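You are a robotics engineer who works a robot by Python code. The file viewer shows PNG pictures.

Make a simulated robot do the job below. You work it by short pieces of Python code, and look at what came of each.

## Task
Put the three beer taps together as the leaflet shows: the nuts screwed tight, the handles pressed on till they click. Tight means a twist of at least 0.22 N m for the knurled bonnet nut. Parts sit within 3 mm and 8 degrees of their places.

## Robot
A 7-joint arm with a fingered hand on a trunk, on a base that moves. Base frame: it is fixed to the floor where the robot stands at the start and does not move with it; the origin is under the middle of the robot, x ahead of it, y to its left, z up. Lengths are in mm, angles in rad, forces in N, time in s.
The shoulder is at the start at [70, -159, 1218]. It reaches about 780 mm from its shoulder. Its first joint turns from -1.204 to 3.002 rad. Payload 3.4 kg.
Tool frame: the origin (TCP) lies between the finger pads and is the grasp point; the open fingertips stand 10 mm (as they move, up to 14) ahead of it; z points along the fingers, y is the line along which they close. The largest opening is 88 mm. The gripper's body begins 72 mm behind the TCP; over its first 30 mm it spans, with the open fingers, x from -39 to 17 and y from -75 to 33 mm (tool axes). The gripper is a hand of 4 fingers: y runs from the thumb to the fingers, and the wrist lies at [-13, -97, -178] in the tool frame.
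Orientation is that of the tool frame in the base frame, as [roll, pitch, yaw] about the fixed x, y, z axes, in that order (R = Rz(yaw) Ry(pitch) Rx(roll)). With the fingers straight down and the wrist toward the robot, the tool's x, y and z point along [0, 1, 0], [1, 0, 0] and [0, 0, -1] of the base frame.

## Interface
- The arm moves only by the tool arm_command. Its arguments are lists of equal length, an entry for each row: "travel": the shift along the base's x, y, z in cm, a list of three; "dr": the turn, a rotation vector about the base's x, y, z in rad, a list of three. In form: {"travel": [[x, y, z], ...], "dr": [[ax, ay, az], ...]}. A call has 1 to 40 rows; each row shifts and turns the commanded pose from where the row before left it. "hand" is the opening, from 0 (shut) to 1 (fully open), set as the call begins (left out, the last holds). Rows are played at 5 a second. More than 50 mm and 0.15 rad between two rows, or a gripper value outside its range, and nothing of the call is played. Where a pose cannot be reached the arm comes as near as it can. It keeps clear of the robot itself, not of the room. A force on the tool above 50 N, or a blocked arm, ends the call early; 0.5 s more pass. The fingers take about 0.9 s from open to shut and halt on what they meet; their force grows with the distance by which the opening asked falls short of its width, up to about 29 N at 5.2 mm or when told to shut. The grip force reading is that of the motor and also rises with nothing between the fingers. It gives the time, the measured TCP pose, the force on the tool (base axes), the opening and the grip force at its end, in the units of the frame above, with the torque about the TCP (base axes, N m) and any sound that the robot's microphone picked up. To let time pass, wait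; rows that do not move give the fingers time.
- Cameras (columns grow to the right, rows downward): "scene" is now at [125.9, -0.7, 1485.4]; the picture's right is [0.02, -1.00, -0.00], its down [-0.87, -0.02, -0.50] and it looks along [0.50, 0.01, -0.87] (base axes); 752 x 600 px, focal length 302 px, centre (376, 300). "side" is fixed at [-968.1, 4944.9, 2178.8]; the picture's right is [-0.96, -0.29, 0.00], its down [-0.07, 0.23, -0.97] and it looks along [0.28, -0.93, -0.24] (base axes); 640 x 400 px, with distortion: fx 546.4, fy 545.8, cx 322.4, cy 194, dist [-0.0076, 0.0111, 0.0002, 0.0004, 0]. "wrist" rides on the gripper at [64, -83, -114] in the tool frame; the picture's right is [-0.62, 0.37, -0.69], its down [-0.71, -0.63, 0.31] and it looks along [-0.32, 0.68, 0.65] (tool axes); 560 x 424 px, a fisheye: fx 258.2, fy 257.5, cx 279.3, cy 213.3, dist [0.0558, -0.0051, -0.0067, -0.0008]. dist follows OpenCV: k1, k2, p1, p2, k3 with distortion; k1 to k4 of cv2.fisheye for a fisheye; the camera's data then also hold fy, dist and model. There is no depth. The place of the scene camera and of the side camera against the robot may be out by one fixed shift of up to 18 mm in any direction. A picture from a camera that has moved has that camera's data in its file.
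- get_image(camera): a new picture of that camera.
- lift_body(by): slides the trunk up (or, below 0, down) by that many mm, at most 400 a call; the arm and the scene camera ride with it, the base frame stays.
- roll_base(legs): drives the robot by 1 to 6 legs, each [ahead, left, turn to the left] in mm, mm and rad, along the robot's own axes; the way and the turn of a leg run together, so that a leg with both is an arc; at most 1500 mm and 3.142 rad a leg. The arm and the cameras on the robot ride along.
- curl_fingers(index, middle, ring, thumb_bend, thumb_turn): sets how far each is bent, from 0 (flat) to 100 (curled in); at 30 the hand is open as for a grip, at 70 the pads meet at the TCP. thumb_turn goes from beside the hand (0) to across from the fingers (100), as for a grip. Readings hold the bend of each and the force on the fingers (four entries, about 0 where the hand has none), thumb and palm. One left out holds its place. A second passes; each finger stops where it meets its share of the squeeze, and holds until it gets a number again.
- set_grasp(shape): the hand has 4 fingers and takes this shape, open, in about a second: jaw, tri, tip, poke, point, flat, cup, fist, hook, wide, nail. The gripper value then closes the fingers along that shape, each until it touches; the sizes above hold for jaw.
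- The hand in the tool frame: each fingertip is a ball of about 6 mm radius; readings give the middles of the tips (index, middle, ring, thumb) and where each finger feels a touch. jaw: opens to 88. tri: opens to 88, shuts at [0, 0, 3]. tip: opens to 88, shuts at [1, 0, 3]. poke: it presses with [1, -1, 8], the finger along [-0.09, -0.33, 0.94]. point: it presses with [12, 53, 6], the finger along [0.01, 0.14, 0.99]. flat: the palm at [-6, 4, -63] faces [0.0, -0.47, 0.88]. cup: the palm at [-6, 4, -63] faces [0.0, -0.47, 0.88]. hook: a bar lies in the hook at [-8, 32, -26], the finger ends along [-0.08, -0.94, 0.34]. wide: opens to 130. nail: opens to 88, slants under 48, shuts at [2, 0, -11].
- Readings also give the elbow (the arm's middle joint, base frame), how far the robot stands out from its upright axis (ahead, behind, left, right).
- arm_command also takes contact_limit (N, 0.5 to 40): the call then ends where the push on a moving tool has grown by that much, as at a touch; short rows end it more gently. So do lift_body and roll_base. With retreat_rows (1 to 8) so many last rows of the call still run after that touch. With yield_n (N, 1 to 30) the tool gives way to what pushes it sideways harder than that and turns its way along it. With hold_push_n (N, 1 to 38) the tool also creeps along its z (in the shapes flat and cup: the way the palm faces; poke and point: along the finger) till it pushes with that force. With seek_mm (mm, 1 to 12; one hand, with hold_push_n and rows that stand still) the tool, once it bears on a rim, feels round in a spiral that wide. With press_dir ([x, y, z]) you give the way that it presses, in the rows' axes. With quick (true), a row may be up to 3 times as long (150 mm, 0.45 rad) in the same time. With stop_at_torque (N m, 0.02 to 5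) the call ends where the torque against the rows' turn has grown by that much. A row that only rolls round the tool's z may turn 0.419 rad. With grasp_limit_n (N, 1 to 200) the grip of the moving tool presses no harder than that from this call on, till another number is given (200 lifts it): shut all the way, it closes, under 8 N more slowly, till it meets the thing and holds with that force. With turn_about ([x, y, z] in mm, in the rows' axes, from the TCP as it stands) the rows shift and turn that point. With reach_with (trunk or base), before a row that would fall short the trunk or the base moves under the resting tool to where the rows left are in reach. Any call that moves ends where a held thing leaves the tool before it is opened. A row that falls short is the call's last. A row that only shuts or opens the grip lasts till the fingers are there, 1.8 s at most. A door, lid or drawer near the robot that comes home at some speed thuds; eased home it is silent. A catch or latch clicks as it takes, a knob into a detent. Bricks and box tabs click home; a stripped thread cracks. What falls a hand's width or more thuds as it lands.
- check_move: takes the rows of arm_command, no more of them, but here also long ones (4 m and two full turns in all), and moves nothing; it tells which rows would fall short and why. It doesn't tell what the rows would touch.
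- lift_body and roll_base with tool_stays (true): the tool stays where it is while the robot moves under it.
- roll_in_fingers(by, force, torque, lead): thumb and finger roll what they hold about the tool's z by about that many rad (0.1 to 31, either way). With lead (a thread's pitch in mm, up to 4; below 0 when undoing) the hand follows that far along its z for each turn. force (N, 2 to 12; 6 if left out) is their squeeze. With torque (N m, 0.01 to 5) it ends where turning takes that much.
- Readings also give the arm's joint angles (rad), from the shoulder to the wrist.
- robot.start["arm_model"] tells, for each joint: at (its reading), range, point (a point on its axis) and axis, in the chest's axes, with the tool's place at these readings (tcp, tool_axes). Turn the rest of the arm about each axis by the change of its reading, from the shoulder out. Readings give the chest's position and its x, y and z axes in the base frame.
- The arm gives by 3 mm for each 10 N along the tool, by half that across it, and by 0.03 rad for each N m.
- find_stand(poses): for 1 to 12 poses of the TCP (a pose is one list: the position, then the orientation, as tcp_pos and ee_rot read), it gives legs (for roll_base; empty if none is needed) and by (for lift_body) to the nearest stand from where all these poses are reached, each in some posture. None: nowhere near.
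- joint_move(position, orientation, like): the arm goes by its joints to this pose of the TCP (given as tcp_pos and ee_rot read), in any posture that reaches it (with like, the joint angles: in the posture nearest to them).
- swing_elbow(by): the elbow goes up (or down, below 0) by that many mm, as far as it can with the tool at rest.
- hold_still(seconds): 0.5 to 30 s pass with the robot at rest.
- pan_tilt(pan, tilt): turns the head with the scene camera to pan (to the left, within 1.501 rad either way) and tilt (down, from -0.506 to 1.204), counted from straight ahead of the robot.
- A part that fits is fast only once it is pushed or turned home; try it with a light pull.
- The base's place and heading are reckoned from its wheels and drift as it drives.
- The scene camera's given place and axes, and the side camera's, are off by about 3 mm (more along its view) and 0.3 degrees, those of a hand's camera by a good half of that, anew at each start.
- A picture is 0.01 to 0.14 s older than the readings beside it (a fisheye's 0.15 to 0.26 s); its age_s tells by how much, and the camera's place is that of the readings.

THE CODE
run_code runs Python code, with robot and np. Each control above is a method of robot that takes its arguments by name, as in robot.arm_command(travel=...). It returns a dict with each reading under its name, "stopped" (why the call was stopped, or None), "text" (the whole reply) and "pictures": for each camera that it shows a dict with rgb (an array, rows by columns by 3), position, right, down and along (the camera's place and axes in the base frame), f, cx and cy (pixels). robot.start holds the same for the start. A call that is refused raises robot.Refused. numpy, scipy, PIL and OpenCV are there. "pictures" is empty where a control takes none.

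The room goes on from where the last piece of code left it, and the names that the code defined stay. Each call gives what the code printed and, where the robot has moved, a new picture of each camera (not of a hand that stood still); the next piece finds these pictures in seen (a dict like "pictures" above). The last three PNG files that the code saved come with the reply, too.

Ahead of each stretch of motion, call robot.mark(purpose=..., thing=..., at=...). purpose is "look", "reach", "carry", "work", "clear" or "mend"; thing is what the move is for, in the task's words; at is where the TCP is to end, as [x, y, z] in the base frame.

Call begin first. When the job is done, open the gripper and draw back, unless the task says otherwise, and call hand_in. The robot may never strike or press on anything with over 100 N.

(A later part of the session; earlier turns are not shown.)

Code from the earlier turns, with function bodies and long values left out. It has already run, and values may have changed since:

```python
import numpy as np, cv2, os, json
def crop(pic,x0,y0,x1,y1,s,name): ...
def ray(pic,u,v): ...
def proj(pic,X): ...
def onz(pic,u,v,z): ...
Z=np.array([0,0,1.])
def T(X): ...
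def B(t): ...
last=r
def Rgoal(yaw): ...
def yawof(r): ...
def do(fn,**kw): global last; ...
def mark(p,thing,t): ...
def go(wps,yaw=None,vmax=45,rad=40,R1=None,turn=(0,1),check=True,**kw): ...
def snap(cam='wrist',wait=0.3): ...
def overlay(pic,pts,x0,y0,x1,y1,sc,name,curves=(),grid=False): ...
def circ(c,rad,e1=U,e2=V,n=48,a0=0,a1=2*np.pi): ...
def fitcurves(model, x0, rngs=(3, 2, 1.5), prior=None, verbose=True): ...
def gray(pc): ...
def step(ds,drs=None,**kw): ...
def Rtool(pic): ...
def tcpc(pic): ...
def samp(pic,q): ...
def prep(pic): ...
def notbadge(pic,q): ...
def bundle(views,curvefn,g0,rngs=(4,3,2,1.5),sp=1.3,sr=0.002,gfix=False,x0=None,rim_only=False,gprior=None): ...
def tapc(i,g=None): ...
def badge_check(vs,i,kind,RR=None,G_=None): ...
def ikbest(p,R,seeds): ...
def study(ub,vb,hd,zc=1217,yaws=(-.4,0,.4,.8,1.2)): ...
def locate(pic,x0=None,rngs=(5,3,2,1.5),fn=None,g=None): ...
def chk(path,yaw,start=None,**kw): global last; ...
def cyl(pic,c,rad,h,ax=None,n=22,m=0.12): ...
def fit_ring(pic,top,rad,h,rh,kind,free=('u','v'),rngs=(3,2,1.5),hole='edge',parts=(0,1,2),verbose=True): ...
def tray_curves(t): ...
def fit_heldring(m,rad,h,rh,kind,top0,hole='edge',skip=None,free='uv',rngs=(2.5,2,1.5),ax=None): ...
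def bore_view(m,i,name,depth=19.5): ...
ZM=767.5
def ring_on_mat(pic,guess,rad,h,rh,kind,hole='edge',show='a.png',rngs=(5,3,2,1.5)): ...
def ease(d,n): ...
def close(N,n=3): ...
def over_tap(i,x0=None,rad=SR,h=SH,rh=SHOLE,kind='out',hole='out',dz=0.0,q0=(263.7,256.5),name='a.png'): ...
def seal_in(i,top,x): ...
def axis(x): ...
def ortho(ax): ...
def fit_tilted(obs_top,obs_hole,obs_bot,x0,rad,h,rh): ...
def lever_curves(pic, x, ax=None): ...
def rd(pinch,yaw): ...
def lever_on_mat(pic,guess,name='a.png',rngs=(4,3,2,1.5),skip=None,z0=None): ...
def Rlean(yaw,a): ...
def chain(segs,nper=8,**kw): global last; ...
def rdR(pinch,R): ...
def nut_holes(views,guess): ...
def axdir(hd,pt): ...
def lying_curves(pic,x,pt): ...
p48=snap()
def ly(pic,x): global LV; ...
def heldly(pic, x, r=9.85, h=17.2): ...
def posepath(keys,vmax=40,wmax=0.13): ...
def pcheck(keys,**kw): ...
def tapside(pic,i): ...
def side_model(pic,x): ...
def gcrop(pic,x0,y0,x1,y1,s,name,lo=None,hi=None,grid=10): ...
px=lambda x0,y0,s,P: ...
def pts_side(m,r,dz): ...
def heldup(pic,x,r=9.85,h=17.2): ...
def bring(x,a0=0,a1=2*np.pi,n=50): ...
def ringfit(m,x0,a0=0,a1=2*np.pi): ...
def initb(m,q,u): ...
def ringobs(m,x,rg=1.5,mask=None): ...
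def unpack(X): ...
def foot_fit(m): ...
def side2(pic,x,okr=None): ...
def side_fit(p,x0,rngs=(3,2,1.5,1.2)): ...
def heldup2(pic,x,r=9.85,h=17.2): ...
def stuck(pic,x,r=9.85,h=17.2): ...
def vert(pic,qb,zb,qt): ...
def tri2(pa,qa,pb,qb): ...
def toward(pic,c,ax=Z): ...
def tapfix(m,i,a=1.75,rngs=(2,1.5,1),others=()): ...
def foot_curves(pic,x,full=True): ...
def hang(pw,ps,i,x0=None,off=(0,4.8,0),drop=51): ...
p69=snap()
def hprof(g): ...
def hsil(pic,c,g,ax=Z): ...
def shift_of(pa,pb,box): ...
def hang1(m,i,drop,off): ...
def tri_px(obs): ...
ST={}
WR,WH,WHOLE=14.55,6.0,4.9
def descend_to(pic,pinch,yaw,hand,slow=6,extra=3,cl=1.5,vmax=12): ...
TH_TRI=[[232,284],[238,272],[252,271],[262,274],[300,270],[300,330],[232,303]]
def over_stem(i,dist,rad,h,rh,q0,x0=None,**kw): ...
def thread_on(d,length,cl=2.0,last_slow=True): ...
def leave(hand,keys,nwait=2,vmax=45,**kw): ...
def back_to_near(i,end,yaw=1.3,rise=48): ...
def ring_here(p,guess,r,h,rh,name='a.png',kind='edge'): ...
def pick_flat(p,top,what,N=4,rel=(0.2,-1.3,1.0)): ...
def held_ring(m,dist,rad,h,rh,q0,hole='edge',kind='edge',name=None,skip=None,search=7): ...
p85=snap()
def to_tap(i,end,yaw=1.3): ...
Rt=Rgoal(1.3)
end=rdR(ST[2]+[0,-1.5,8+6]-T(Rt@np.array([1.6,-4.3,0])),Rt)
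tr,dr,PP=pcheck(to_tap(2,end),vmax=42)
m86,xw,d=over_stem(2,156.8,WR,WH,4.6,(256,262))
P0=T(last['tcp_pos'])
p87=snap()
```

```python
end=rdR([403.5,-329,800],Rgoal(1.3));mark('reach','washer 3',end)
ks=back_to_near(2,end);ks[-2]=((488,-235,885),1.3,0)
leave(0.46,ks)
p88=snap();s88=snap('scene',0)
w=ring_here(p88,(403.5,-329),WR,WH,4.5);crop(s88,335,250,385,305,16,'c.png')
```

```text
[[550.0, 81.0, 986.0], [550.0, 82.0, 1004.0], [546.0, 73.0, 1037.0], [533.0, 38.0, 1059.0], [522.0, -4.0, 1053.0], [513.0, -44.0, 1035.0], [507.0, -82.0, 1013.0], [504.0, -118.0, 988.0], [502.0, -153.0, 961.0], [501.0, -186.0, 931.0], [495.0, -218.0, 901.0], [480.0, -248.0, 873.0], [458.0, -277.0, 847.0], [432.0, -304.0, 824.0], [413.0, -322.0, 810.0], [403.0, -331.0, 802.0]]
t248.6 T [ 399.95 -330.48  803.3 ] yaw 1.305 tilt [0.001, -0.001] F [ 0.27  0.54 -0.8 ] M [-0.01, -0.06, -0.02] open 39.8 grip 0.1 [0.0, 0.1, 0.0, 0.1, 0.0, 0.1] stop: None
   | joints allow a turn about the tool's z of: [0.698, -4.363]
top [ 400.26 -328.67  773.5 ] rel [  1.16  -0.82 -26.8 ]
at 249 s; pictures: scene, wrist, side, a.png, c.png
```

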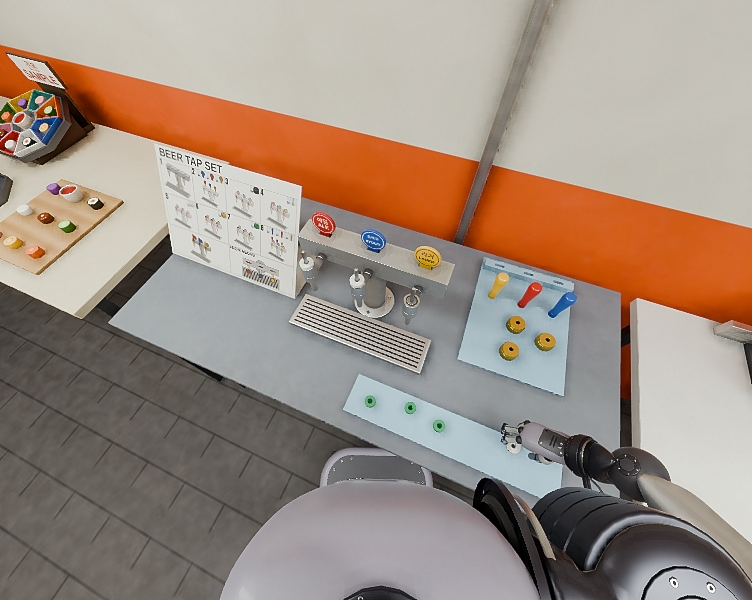

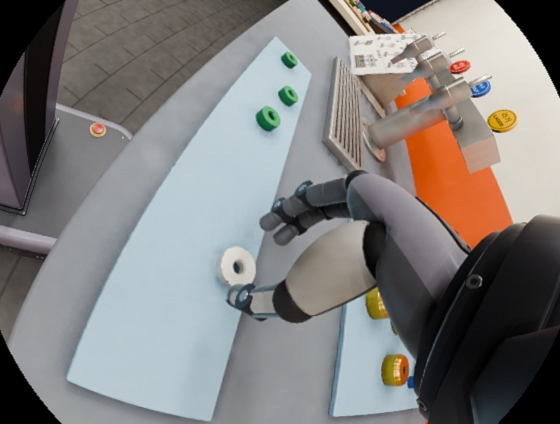

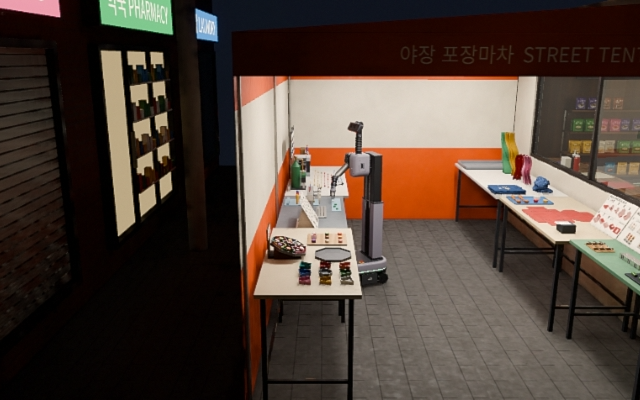

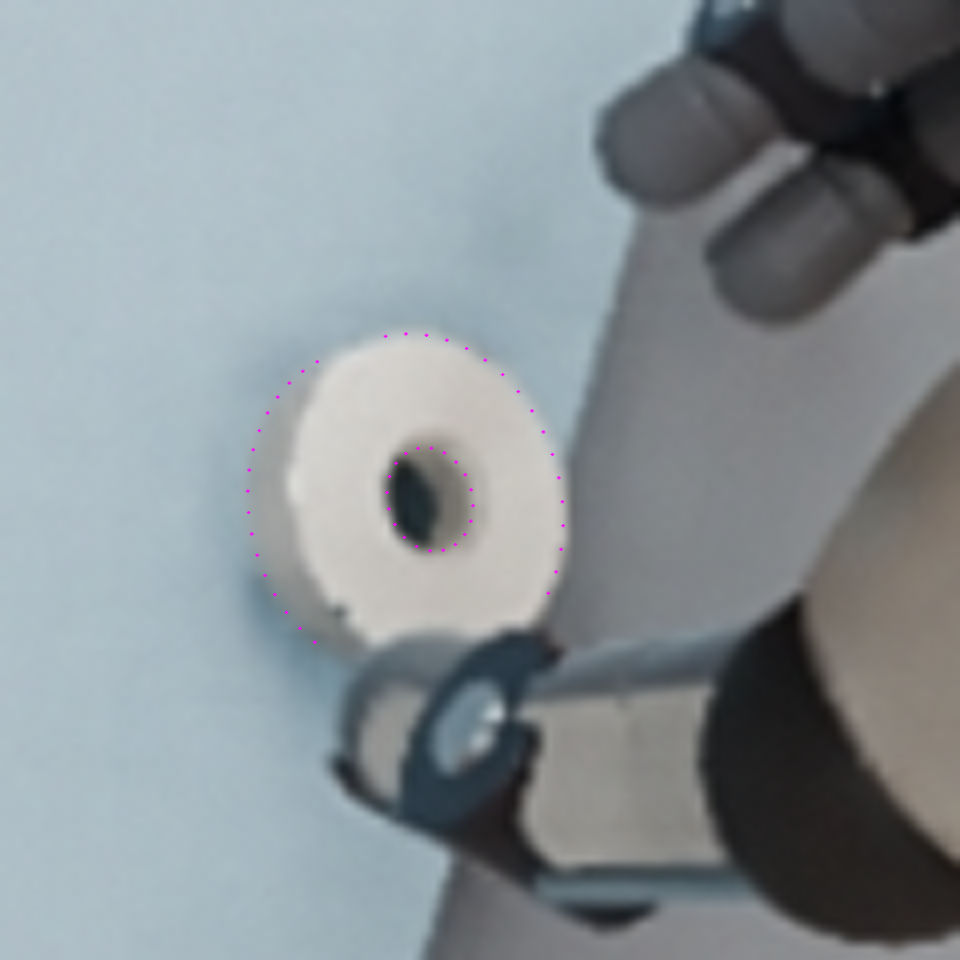

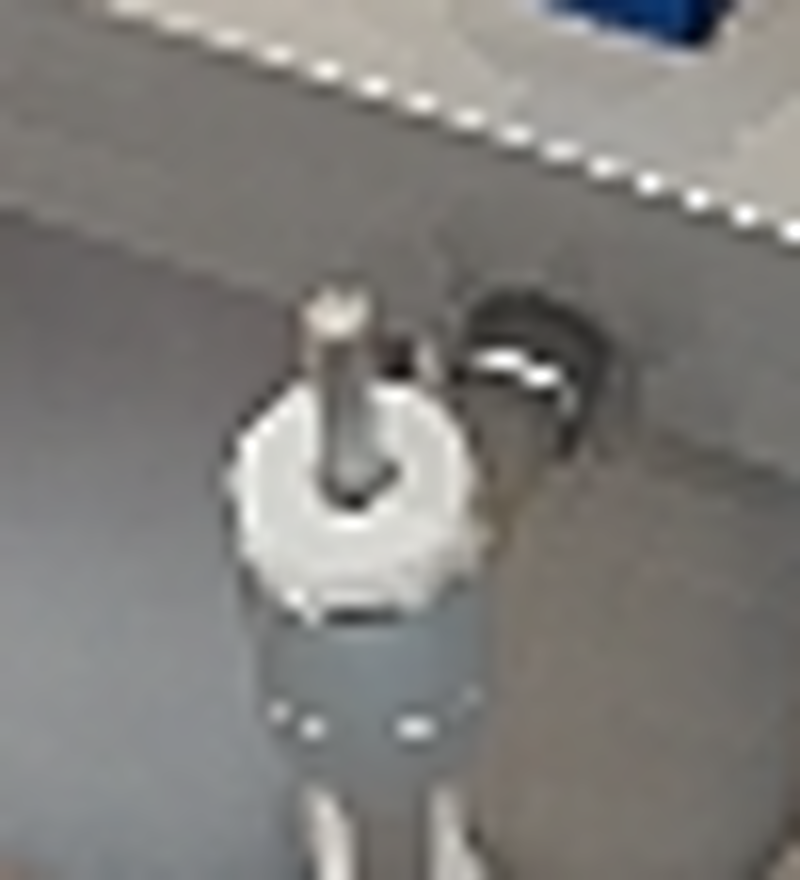

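```python
def pick_flat(p,top,what,N=4,rel=(0.2,-1.0,1.0)):
    P0=T(last['tcp_pos']);tgt=top-T(Rtool(p)@np.array(rel));d=tgt-tcpc(p);mark('reach',what,P0+d)
    go([P0+[d[0]*.9,d[1]*.9,d[2]*.5],P0+d+[0,0,2.5]],vmax=10,rad=8)
    step([[0,0,-1.0],[0,0,0],[0,0,0],[0,0,0]],hold_push_n=1.8)
    step([[0,0,0]]*3,hand=0,grasp_limit_n=N,hold_push_n=1.8);print(last['fingertips'])
pick_flat(p88,w,'washer 3')
p89=snap();held_ring(p89,157.5,WR,WH,4.6,(259,260.5),name='a.png')
```

```text
t249.8 T [ 402.67 -330.47  780.2 ] yaw 1.303 tilt [-0.001, -0.0] F [ 0.61  0.96 -0.1 ] M [-0.01, -0.01, -0.01] open 39.8 grip 0.1 [0.1, 0.0, 0.0, 0.1, 0.0, 0.0] stop: None
   | joints allow a turn about the tool's z of: [0.349, -2.793]
t250.9 T [ 403.32 -331.09  777.6 ] yaw 1.305 tilt [0.001, -0.001] F [ 0.01 -0.32  3.6 ] M [0.09, -0.02, 0.02] open 39.9 grip 0.0 [1.1, 1.4, 0.1, 0.1, 0.6, 0.1] stop: None
   | mean force: [0.35, -0.24, 0.41]
   | touch: [[11.2, 27.1, 10.3], [-10.4, 26.1, 9.9], -, [2.7, -30.7, 10.0]]
   | joints allow a turn about the tool's z of: [0.349, -2.793]
t252.2 T [ 402.98 -331.19  778.  ] yaw 1.305 tilt [0.0, -0.003] F [-0.37 -0.52  1.8 ] M [0.02, -0.03, -0.01] open 19.0 grip 4.4 [4.0, 1.9, 0.1, 0.0, 4.8, 0.1] stop: None
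   | mean force: [0.19, -0.33, 3.19]
   | touch: [[5.6, 12.5, 7.4], [-7.5, 12.6, 2.7], -, [-0.9, -16.0, 4.1]]
   | joints allow a turn about the tool's z of: [0.349, -2.793]
[[7.7, 13.9, 3.7], [-6.9, 15.8, 3.4], [-21.1, -6.3, -48.1], [0.5, -19.7, 2.8]]
held [ 400.1  -331.84  774.29] px [258.39 263.67] dims [ 0.29 -0.09 -0.01] tool [-0.22 -3.95  1.73]
at 252 s; pictures: scene, wrist, side, a.png
```

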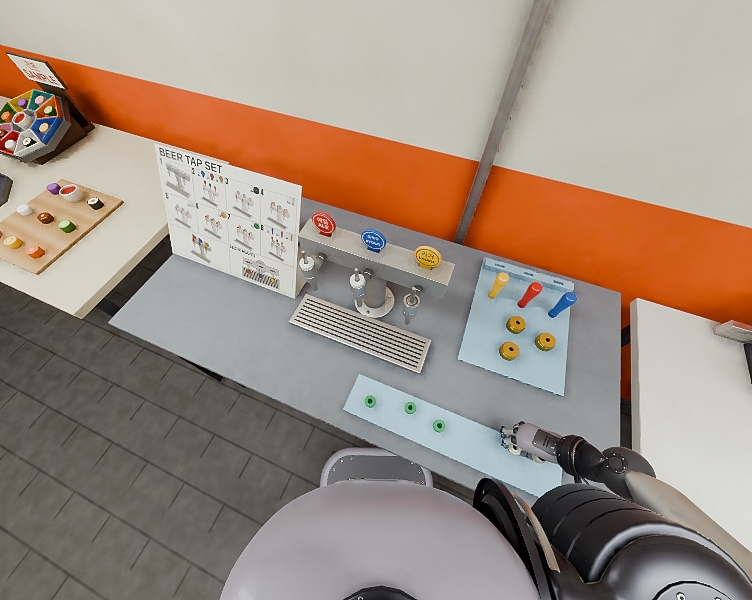

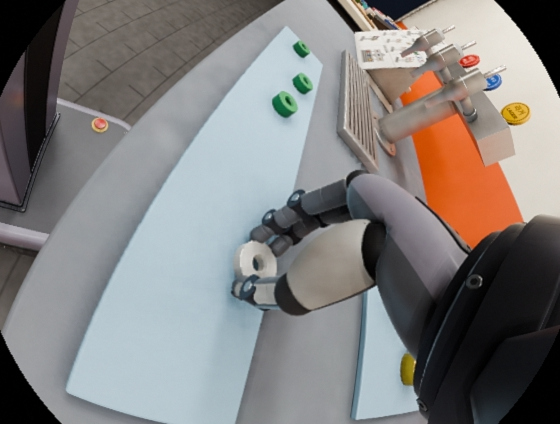

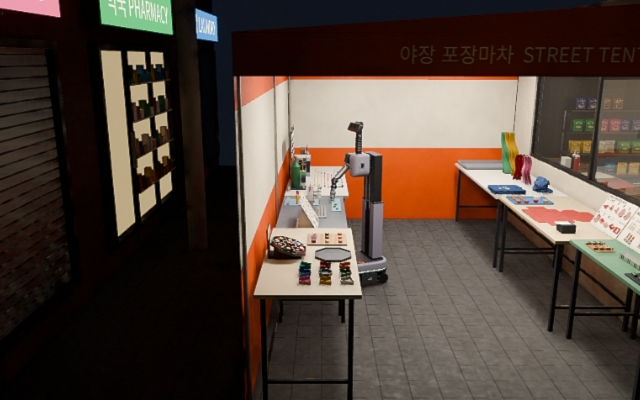

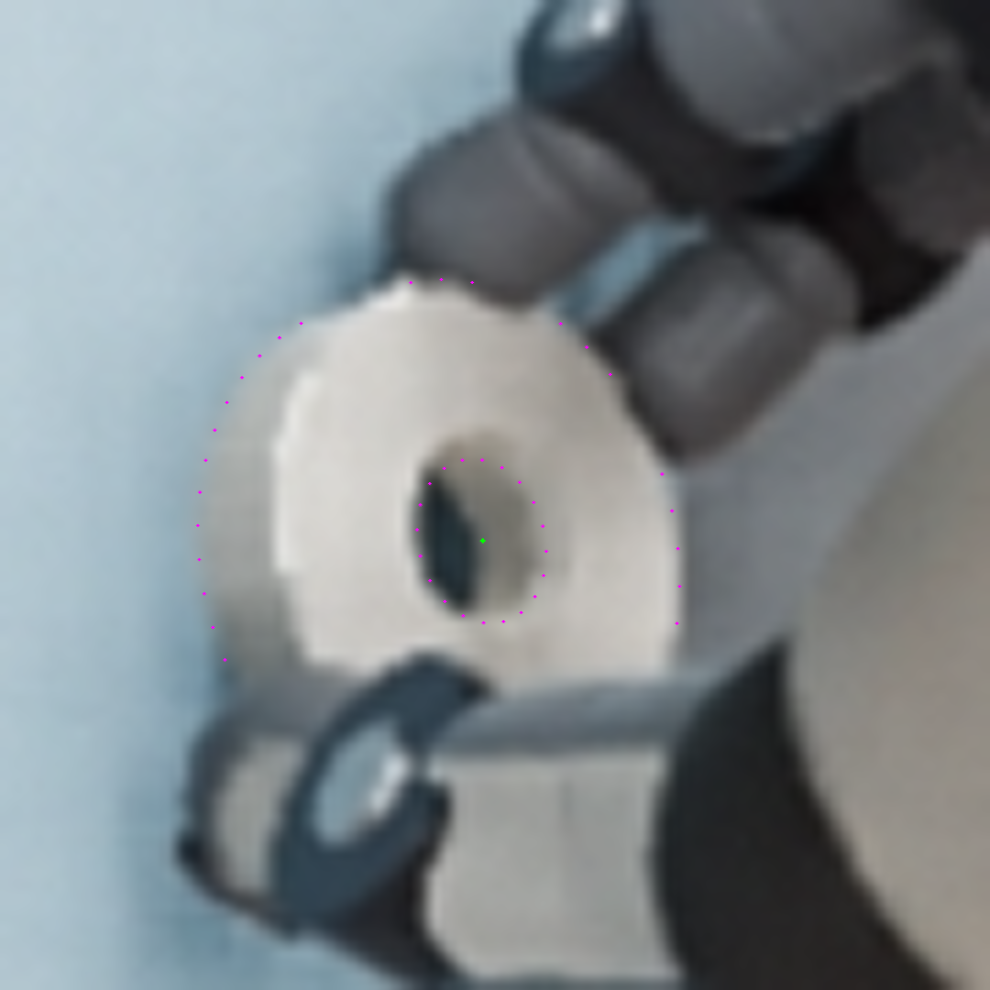

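```python
Rt=Rgoal(1.3);end=rdR(ST[3]+[0,-1.5,8+5]-T(Rt@np.array([0,-4,0])),Rt)
P0=T(last['tcp_pos']);ks=[(P0+[5,3,22],1.3,0),((485,-250,885),1.3,0),((520,-125,1005),1.3,0),((538,-68,1040),1.3,0),(end,1.3,0)]
tr,dr,PP=pcheck(ks,vmax=42);print(PP.round(0).tolist())
mark('carry','washer 3',end)
do('arm_command',travel=tr,dr=dr);print(last['fingertips'])
m90,xw,d=over_stem(3,157.0,WR,WH,4.6,(258,263))
```

```text
13 every row is in reach
fingertips at the last pose, as now bent (base frame): [[523.0, 143.0, 1027.0], [538.0, 146.0, 1028.0], [552.0, 124.0, 1079.0], [532.0, 110.0, 1028.0]]
[[403.0, -331.0, 778.0], [406.0, -329.0, 794.0], [418.0, -320.0, 822.0], [442.0, -300.0, 847.0], [466.0, -275.0, 867.0], [487.0, -247.0, 888.0], [501.0, -218.0, 912.0], [508.0, -189.0, 940.0], [513.0, -161.0, 968.0], [518.0, -133.0, 997.0], [526.0, -105.0, 1024.0], [537.0, -70.0, 1040.0], [544.0, -44.0, 1035.0], [546.0, -32.0, 1031.0]]
t256.0 T [ 546.92  -31.06 1030.1 ] yaw 1.296 tilt [0.0, 0.0] F [ 0.38 -0.12 -0.4 ] M [0.01, 0.03, 0.02] open 18.2 grip 3.3 [2.1, 2.3, 0.0, 0.1, 4.3, 0.1] stop: None
   | touch: [[5.1, 9.4, 3.5], [-7.3, 12.0, 3.1], -, [-1.0, -15.2, 3.1]]
   | joints allow a turn about the tool's z of: [2.618, -3.316]
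[[7.4, 14.5, 4.6], [-6.9, 15.8, 3.4], [-21.1, -5.3, -50.7], [0.5, -19.7, 2.8]]
view corr [ 1.75  1.65 -0.1 ] [-0.34  1.31  2.51] med 0.30
fit [ 0.11 -0.11  0.36 -0.09] med px 0.10
held [ 546.3   -30.9  1028.12] px [259.67 263.19] dims [-0.01 -0.03 -0.07] tool [-0.33 -3.69  0.8 ]
bottom to stem top [-1.06 -1.62 -6.7 ]
at 256 s; pictures: scene, wrist, side, a.png, b.png
```

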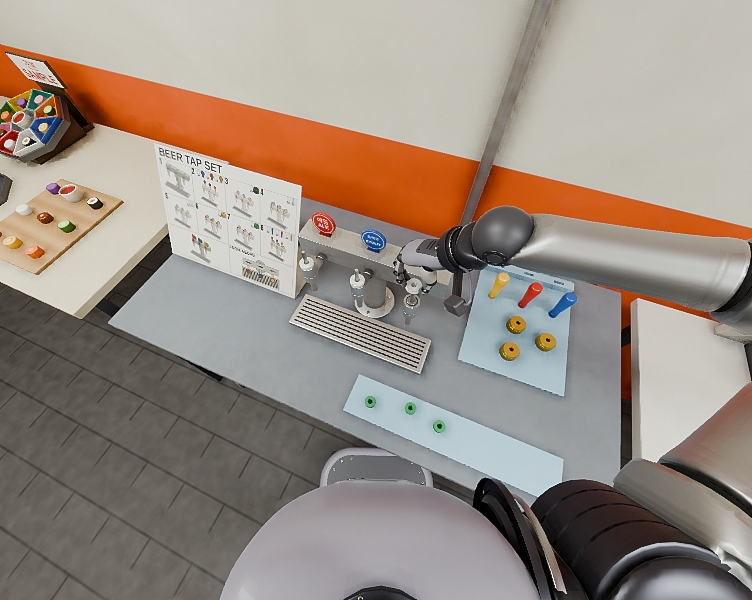

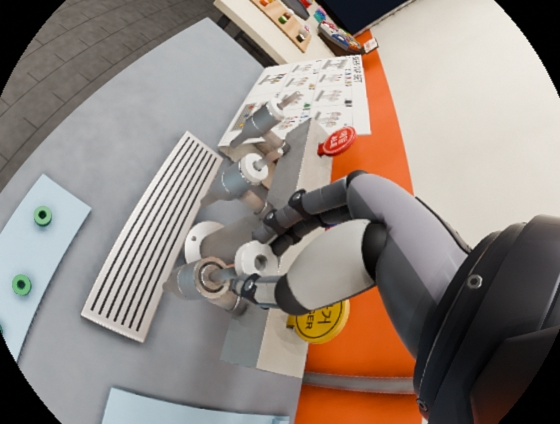

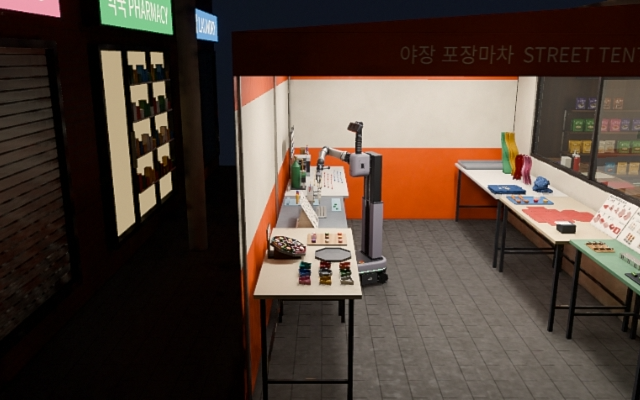

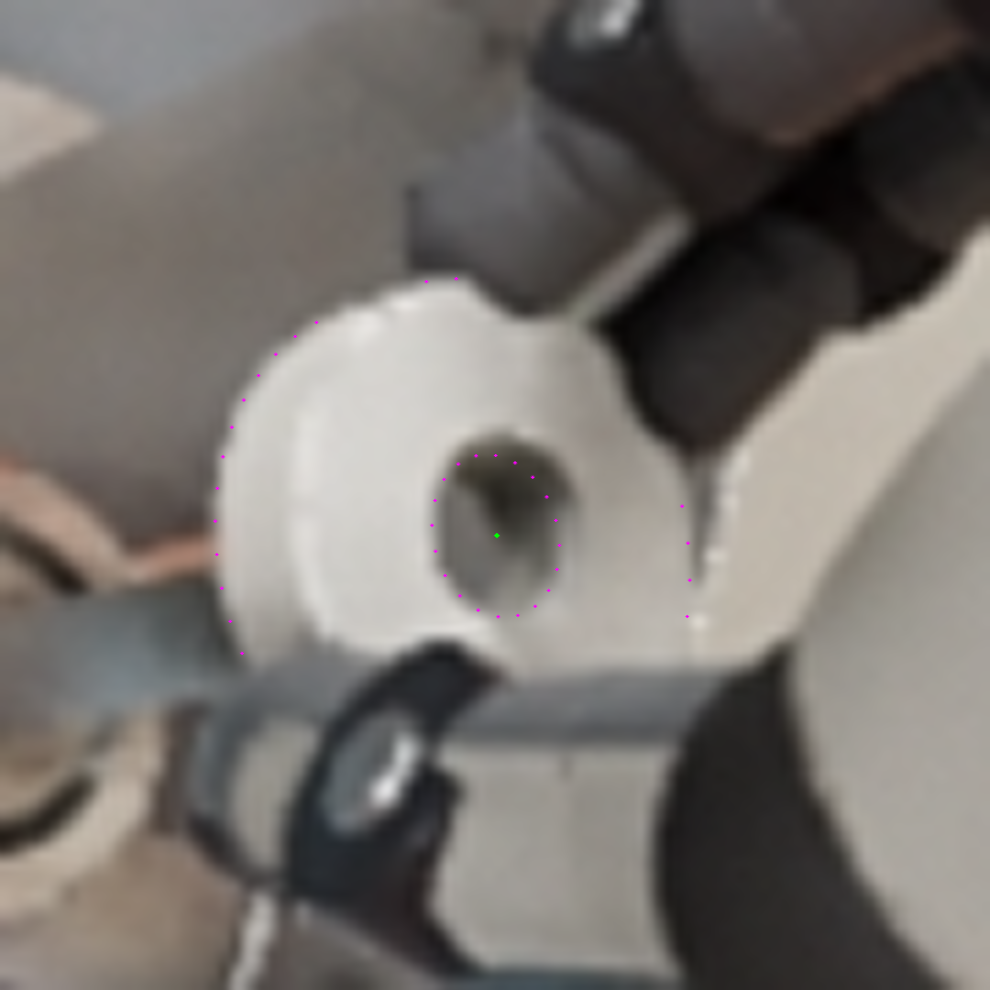

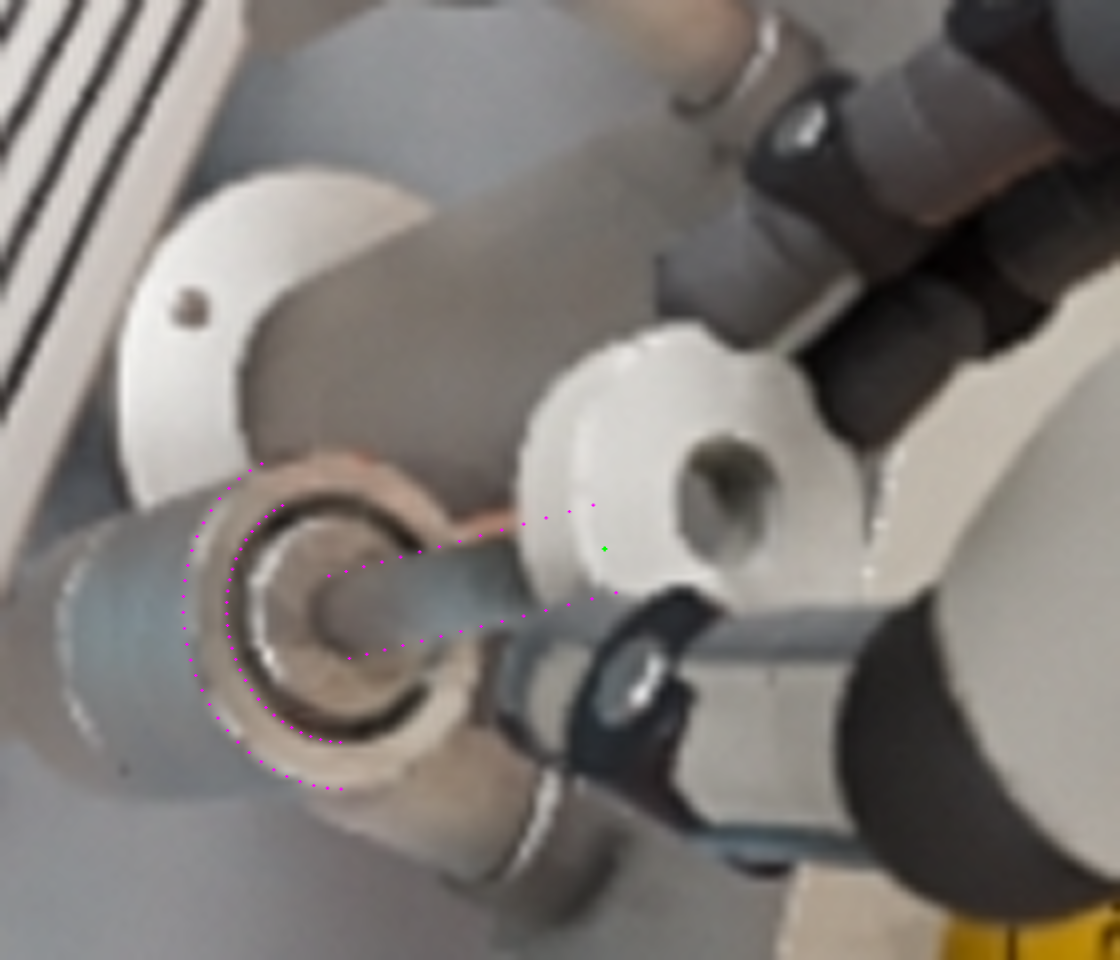

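```python
d=d+[0.2,-0.3,0];P0=T(last['tcp_pos']);mark('carry','washer 3',P0+d+[0,0,-41])
thread_on(d,41.0);print(P0-T(last['tcp_pos']))
p91=snap();crop(p91,190,200,320,320,9,'b.png')
prep(p69)
for q in ((99,244),(112,352)):
    dN,cs=fit_ring(p69,T(onz(p69,*q,ZM+22)),19.5,22,5.4,'edge',free=('u','v','r','h','rh'))
for p in (p69,):crop(p,55,200,155,390,6,'a.png')
crop(p48,170,280,400,420,5,'c.png')
```

```text
t259.9 T [545.67 -33.08 985.9 ] yaw 1.296 tilt [0.0, 0.0] F [-0.32 -0.01 -1.  ] M [-0.03, -0.02, 0.02] open 18.3 grip 3.6 [2.3, 2.3, 0.0, 0.0, 4.5, 0.1] stop: stopped in row 15: the force on the tool changed by as much as was asked; the commanded pose now lies on the row's line, as far along as the tool got
   | touch: [[4.4, 9.3, 4.5], [-7.6, 12.0, 3.2], -, [-0.8, -14.4, 3.9]]
   | joints allow a turn about the tool's z of: [2.443, -3.316]
   | stopped in row 15: the force on the tool changed by as much as was asked; the commanded pose now lies on the row's line, as far along as the tool got
[ 1.25  2.02 44.2 ]
{'u': 689.04, 'v': -286.48, 'z': 789.5, 'r': 20.38, 'h': 34.02, 'rh': 5.33}
{'u': 667.78, 'v': -361.83, 'z': 789.5, 'r': 20.51, 'h': 13.29, 'rh': 5.38}
at 260 s; pictures: scene, wrist, side, b.png, a.png, c.png
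```

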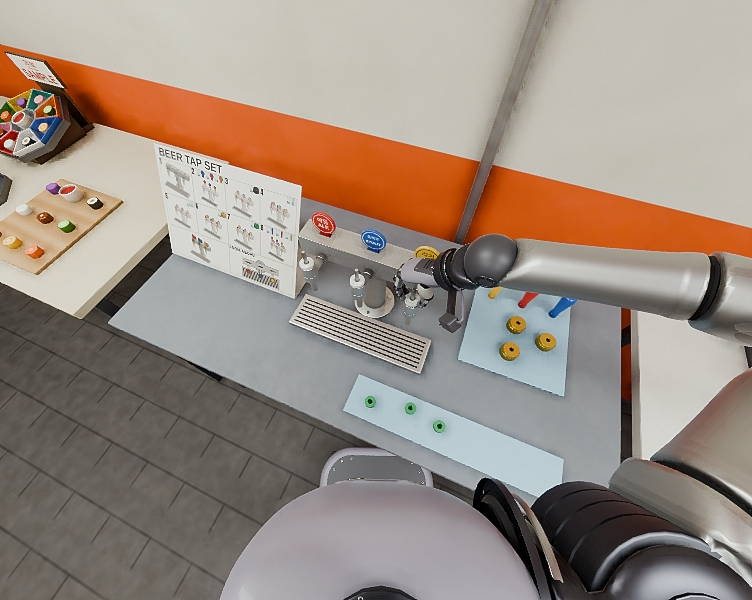

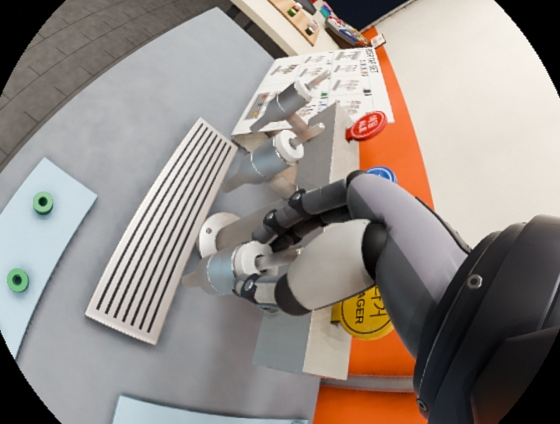

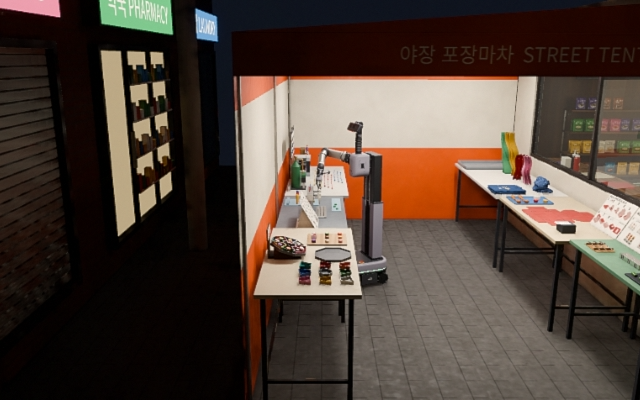

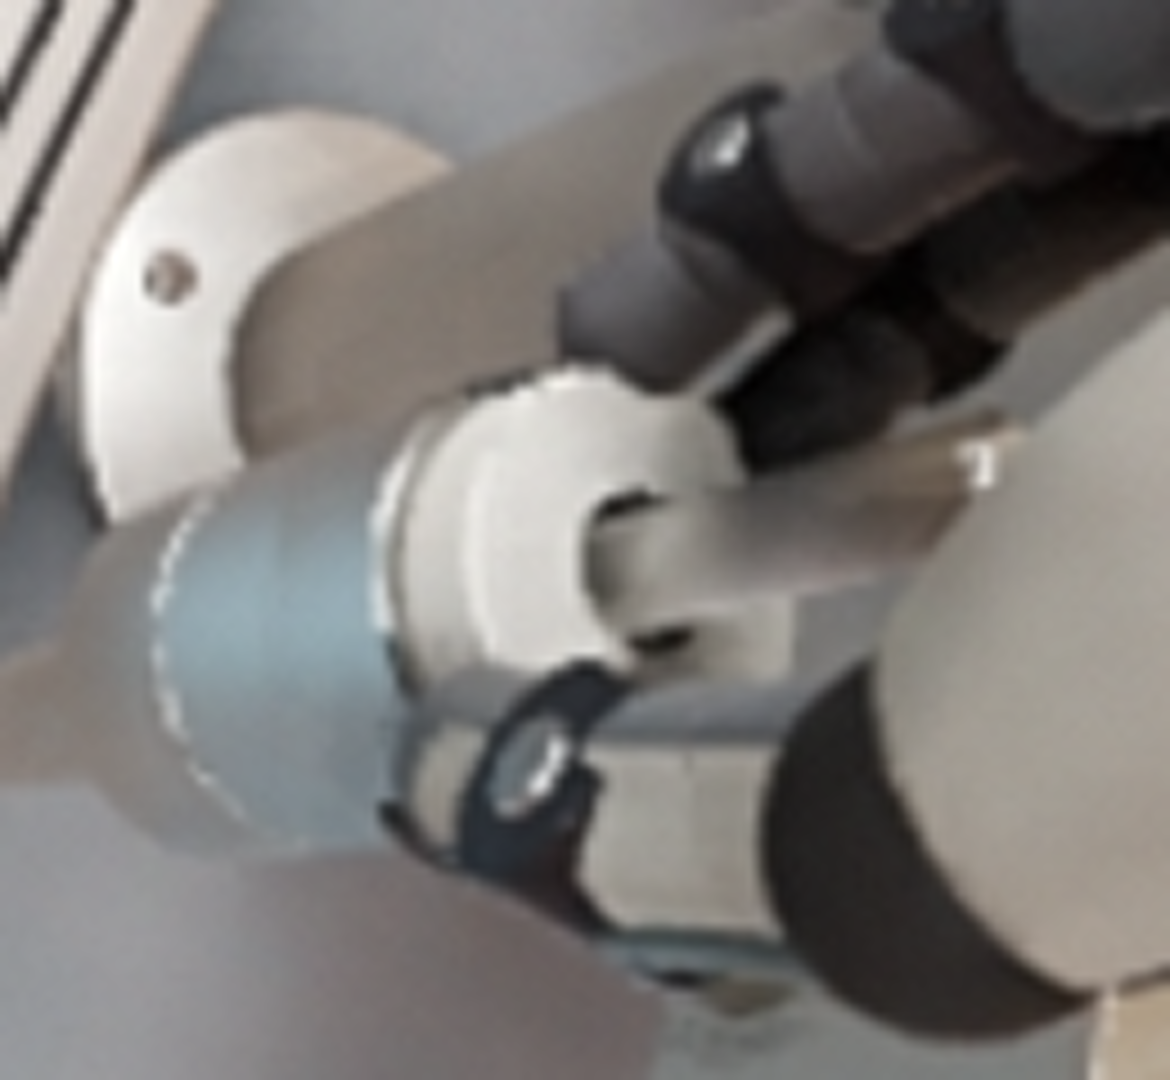

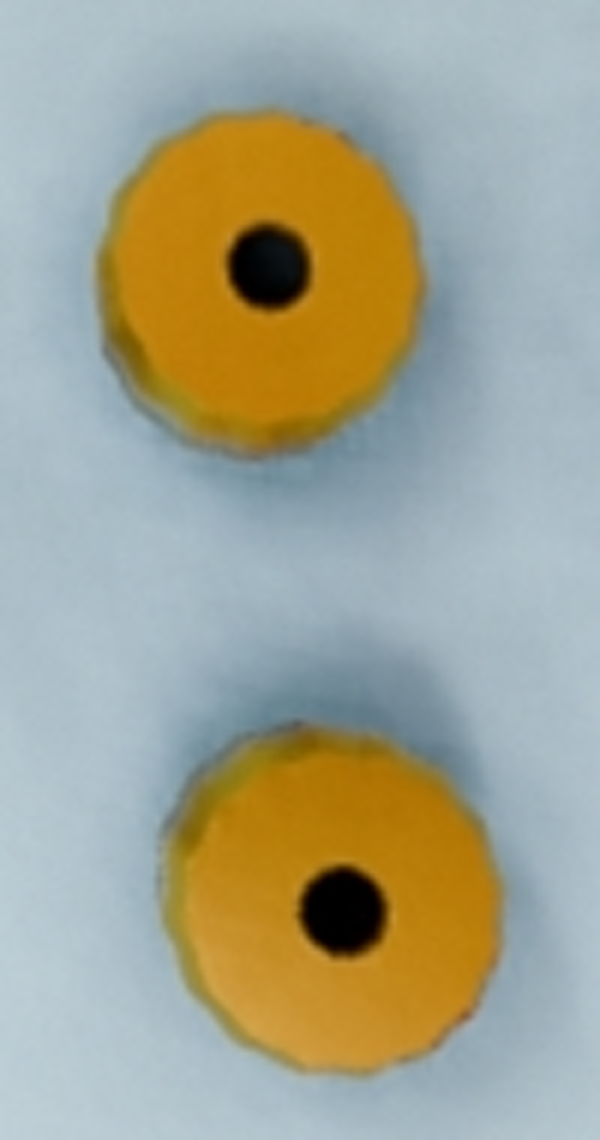

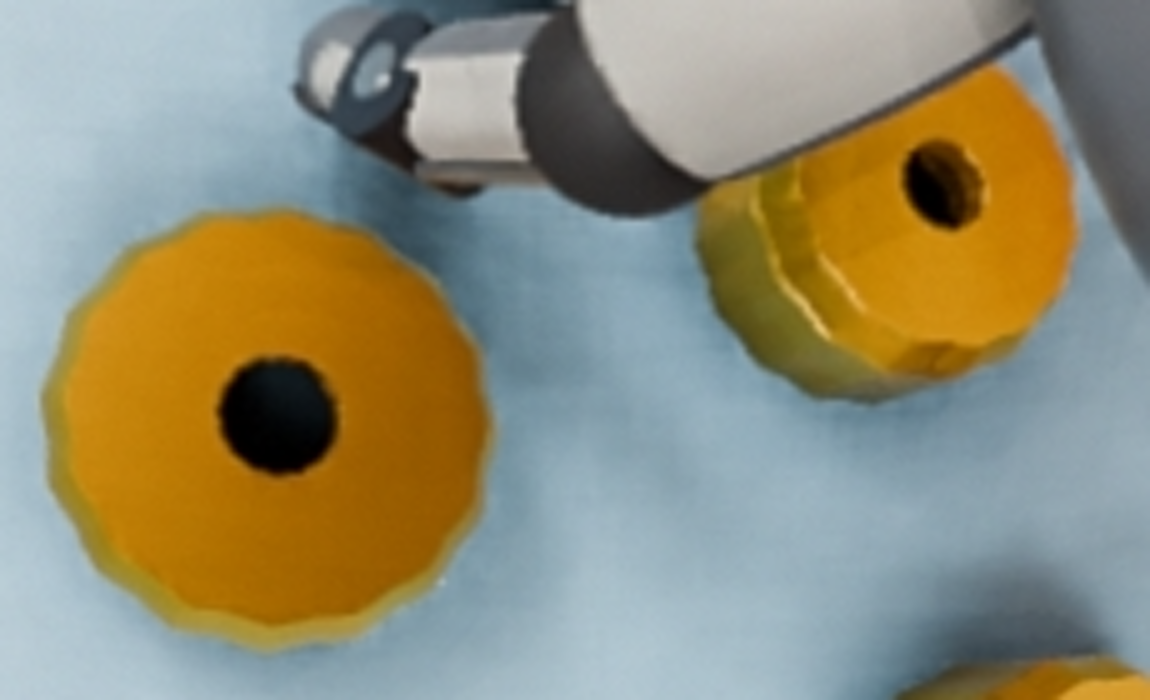

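```python
P0=T(last['tcp_pos']);end=rdR([611.5,-283,815],Rgoal(1.4))
ks=[(P0+[0,0,26],1.3,0),(P0+[0,-10,52],1.3,0),((556,-130,1020),1.33,0),((598,-255,900),1.4,0),(end,1.4,0)]
mark('reach','bonnet nut 1',end)
leave(0.64,ks)
p92=snap();s92=snap('scene',0);prep(p92);print(last['fingertips'],tcpc(p92))
crop(p92,180,200,320,330,8,'b.png');crop(s92,385,265,440,325,15,'c.png')
```

```text
[[546.0, -33.0, 986.0], [546.0, -32.0, 1002.0], [546.0, -40.0, 1034.0], [548.0, -77.0, 1045.0], [553.0, -114.0, 1029.0], [560.0, -149.0, 1008.0], [569.0, -182.0, 985.0], [579.0, -213.0, 959.0], [590.0, -238.0, 929.0], [599.0, -258.0, 894.0], [606.0, -273.0, 856.0], [610.0, -281.0, 830.0], [612.0, -285.0, 817.0]]
t264.4 T [ 608.3  -283.12  818.  ] yaw 1.410 tilt [-0.003, 0.004] F [-0.03 -1.14  0.1 ] M [0.01, 0.0, -0.04] open 57.9 grip 0.0 [0.1, 0.1, 0.1, 0.0, 0.1, 0.0] stop: None
   | joints allow a turn about the tool's z of: [0.349, -2.269]
[[8.1, 34.5, 3.1], [-7.1, 33.4, 4.6], [-20.5, -6.2, -47.2], [0.3, -34.3, 3.7]] [ 606.97 -280.96  815.91]
at 264 s; pictures: scene, wrist, side, b.png, c.png
```

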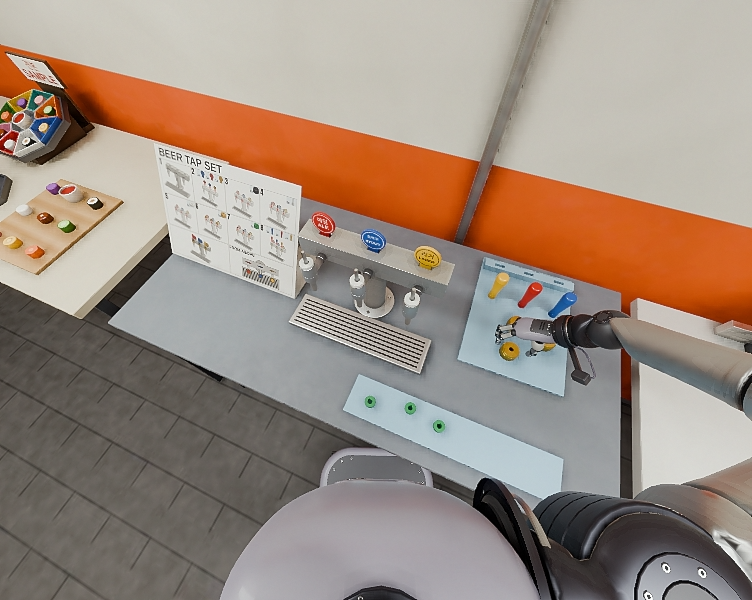

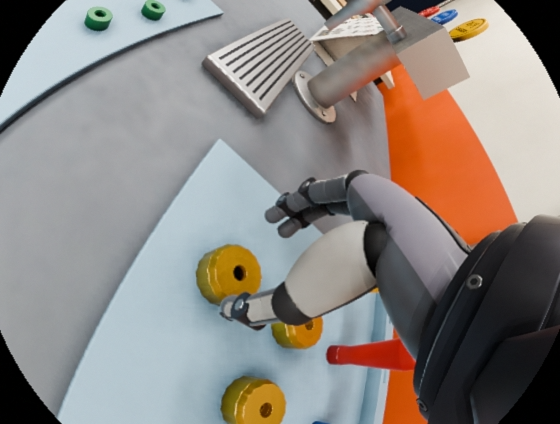

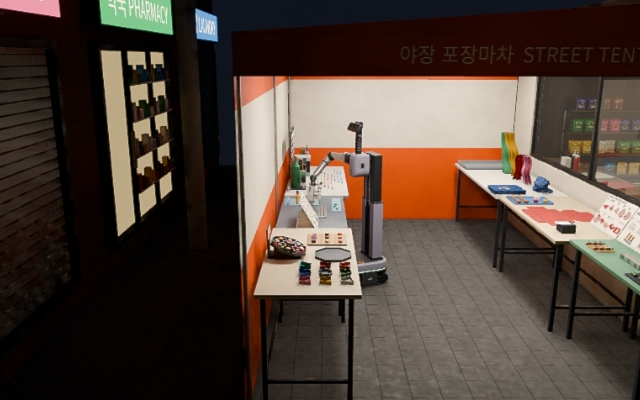

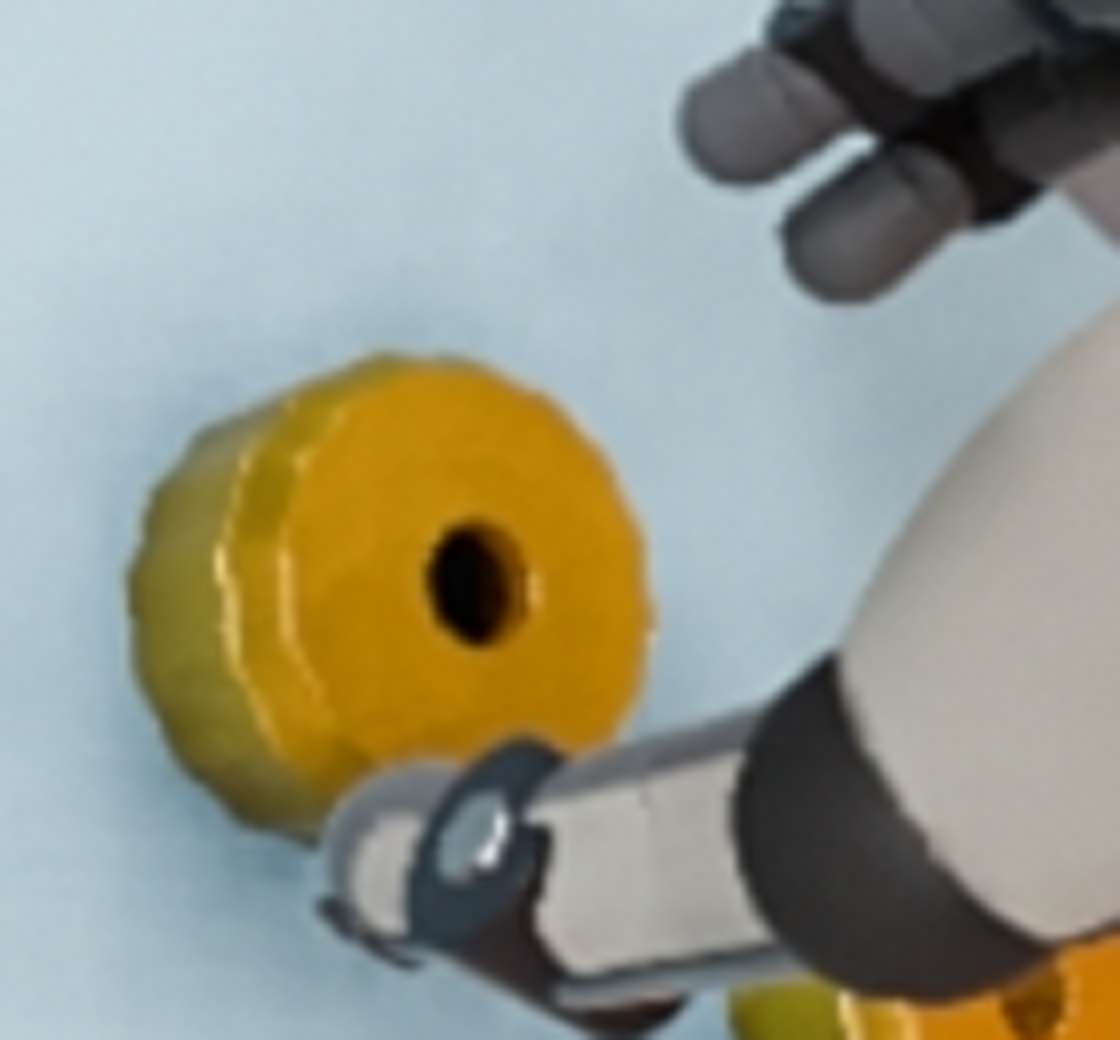

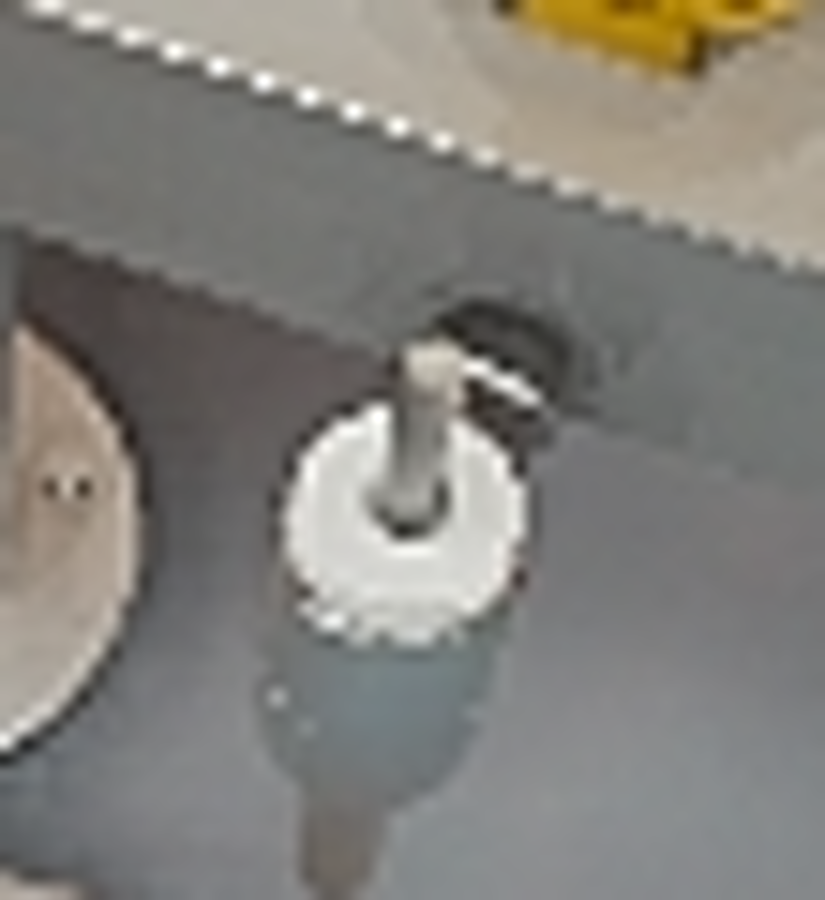

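```python
def nut_curves(pic,b,g,ax=Z):
    r1,h1,r2,h,rh=g;b=B(b);d,s_=toward(pic,b,ax)
    return [(circ(b,r1,d,s_,24,-1.35,1.35),'edge'),(circ(b+h1*ax,r1-.3,d,s_,16,-.5,.5),'bright'),(circ(b+h*ax,r2-.3,d,s_,12,-.4,.3),'bright'),(circ(b+h*ax,r2,d,s_,30,1.8,2*np.pi-1.8),'edge'),(circ(b+h*ax,rh,d,s_,20,-1.6,1.6),'edge')]
THN=np.array([[217,305],[224,293],[238,292],[246,290],[252,293],[300,280],[300,340],[217,330]],np.int32)
def masked(pic,cs,polys):
    return [np.array([all(cv2.pointPolygonTest(pl,(float(a),float(b)),False)<0 for pl in polys) for a,b in proj(pic,C)]) for C,k in cs]
g0=np.r_[20.5,16,19.3,22,5.4];b0=np.r_[T(onz(p92,*px(180,200,8,(478,583)),ZM+22))[:2],ZM]
ms=masked(p92,nut_curves(p92,b0,g0),[THN])
f=lambda x:[(p92,C[ok],k) for (C,k),ok in zip(nut_curves(p92,[x[0],x[1],ZM],x[2:]),ms) if ok.sum()>3]
x=fitcurves(f,np.r_[b0[:2],g0],rngs=(3,2,1.5,1));NG=x[2:];n1=np.r_[x[:2],ZM]
overlay(p92,[],180,225,280,320,10,'a.png',[C for _,C,k in f(x)]);print(n1-tcpc(p92))
```

```text
fit [ 609.62 -285.54   21.29   17.31   19.09   22.93    5.09] med px 0.18
[  2.65  -4.58 -48.41]
at 264 s; pictures: a.png
```

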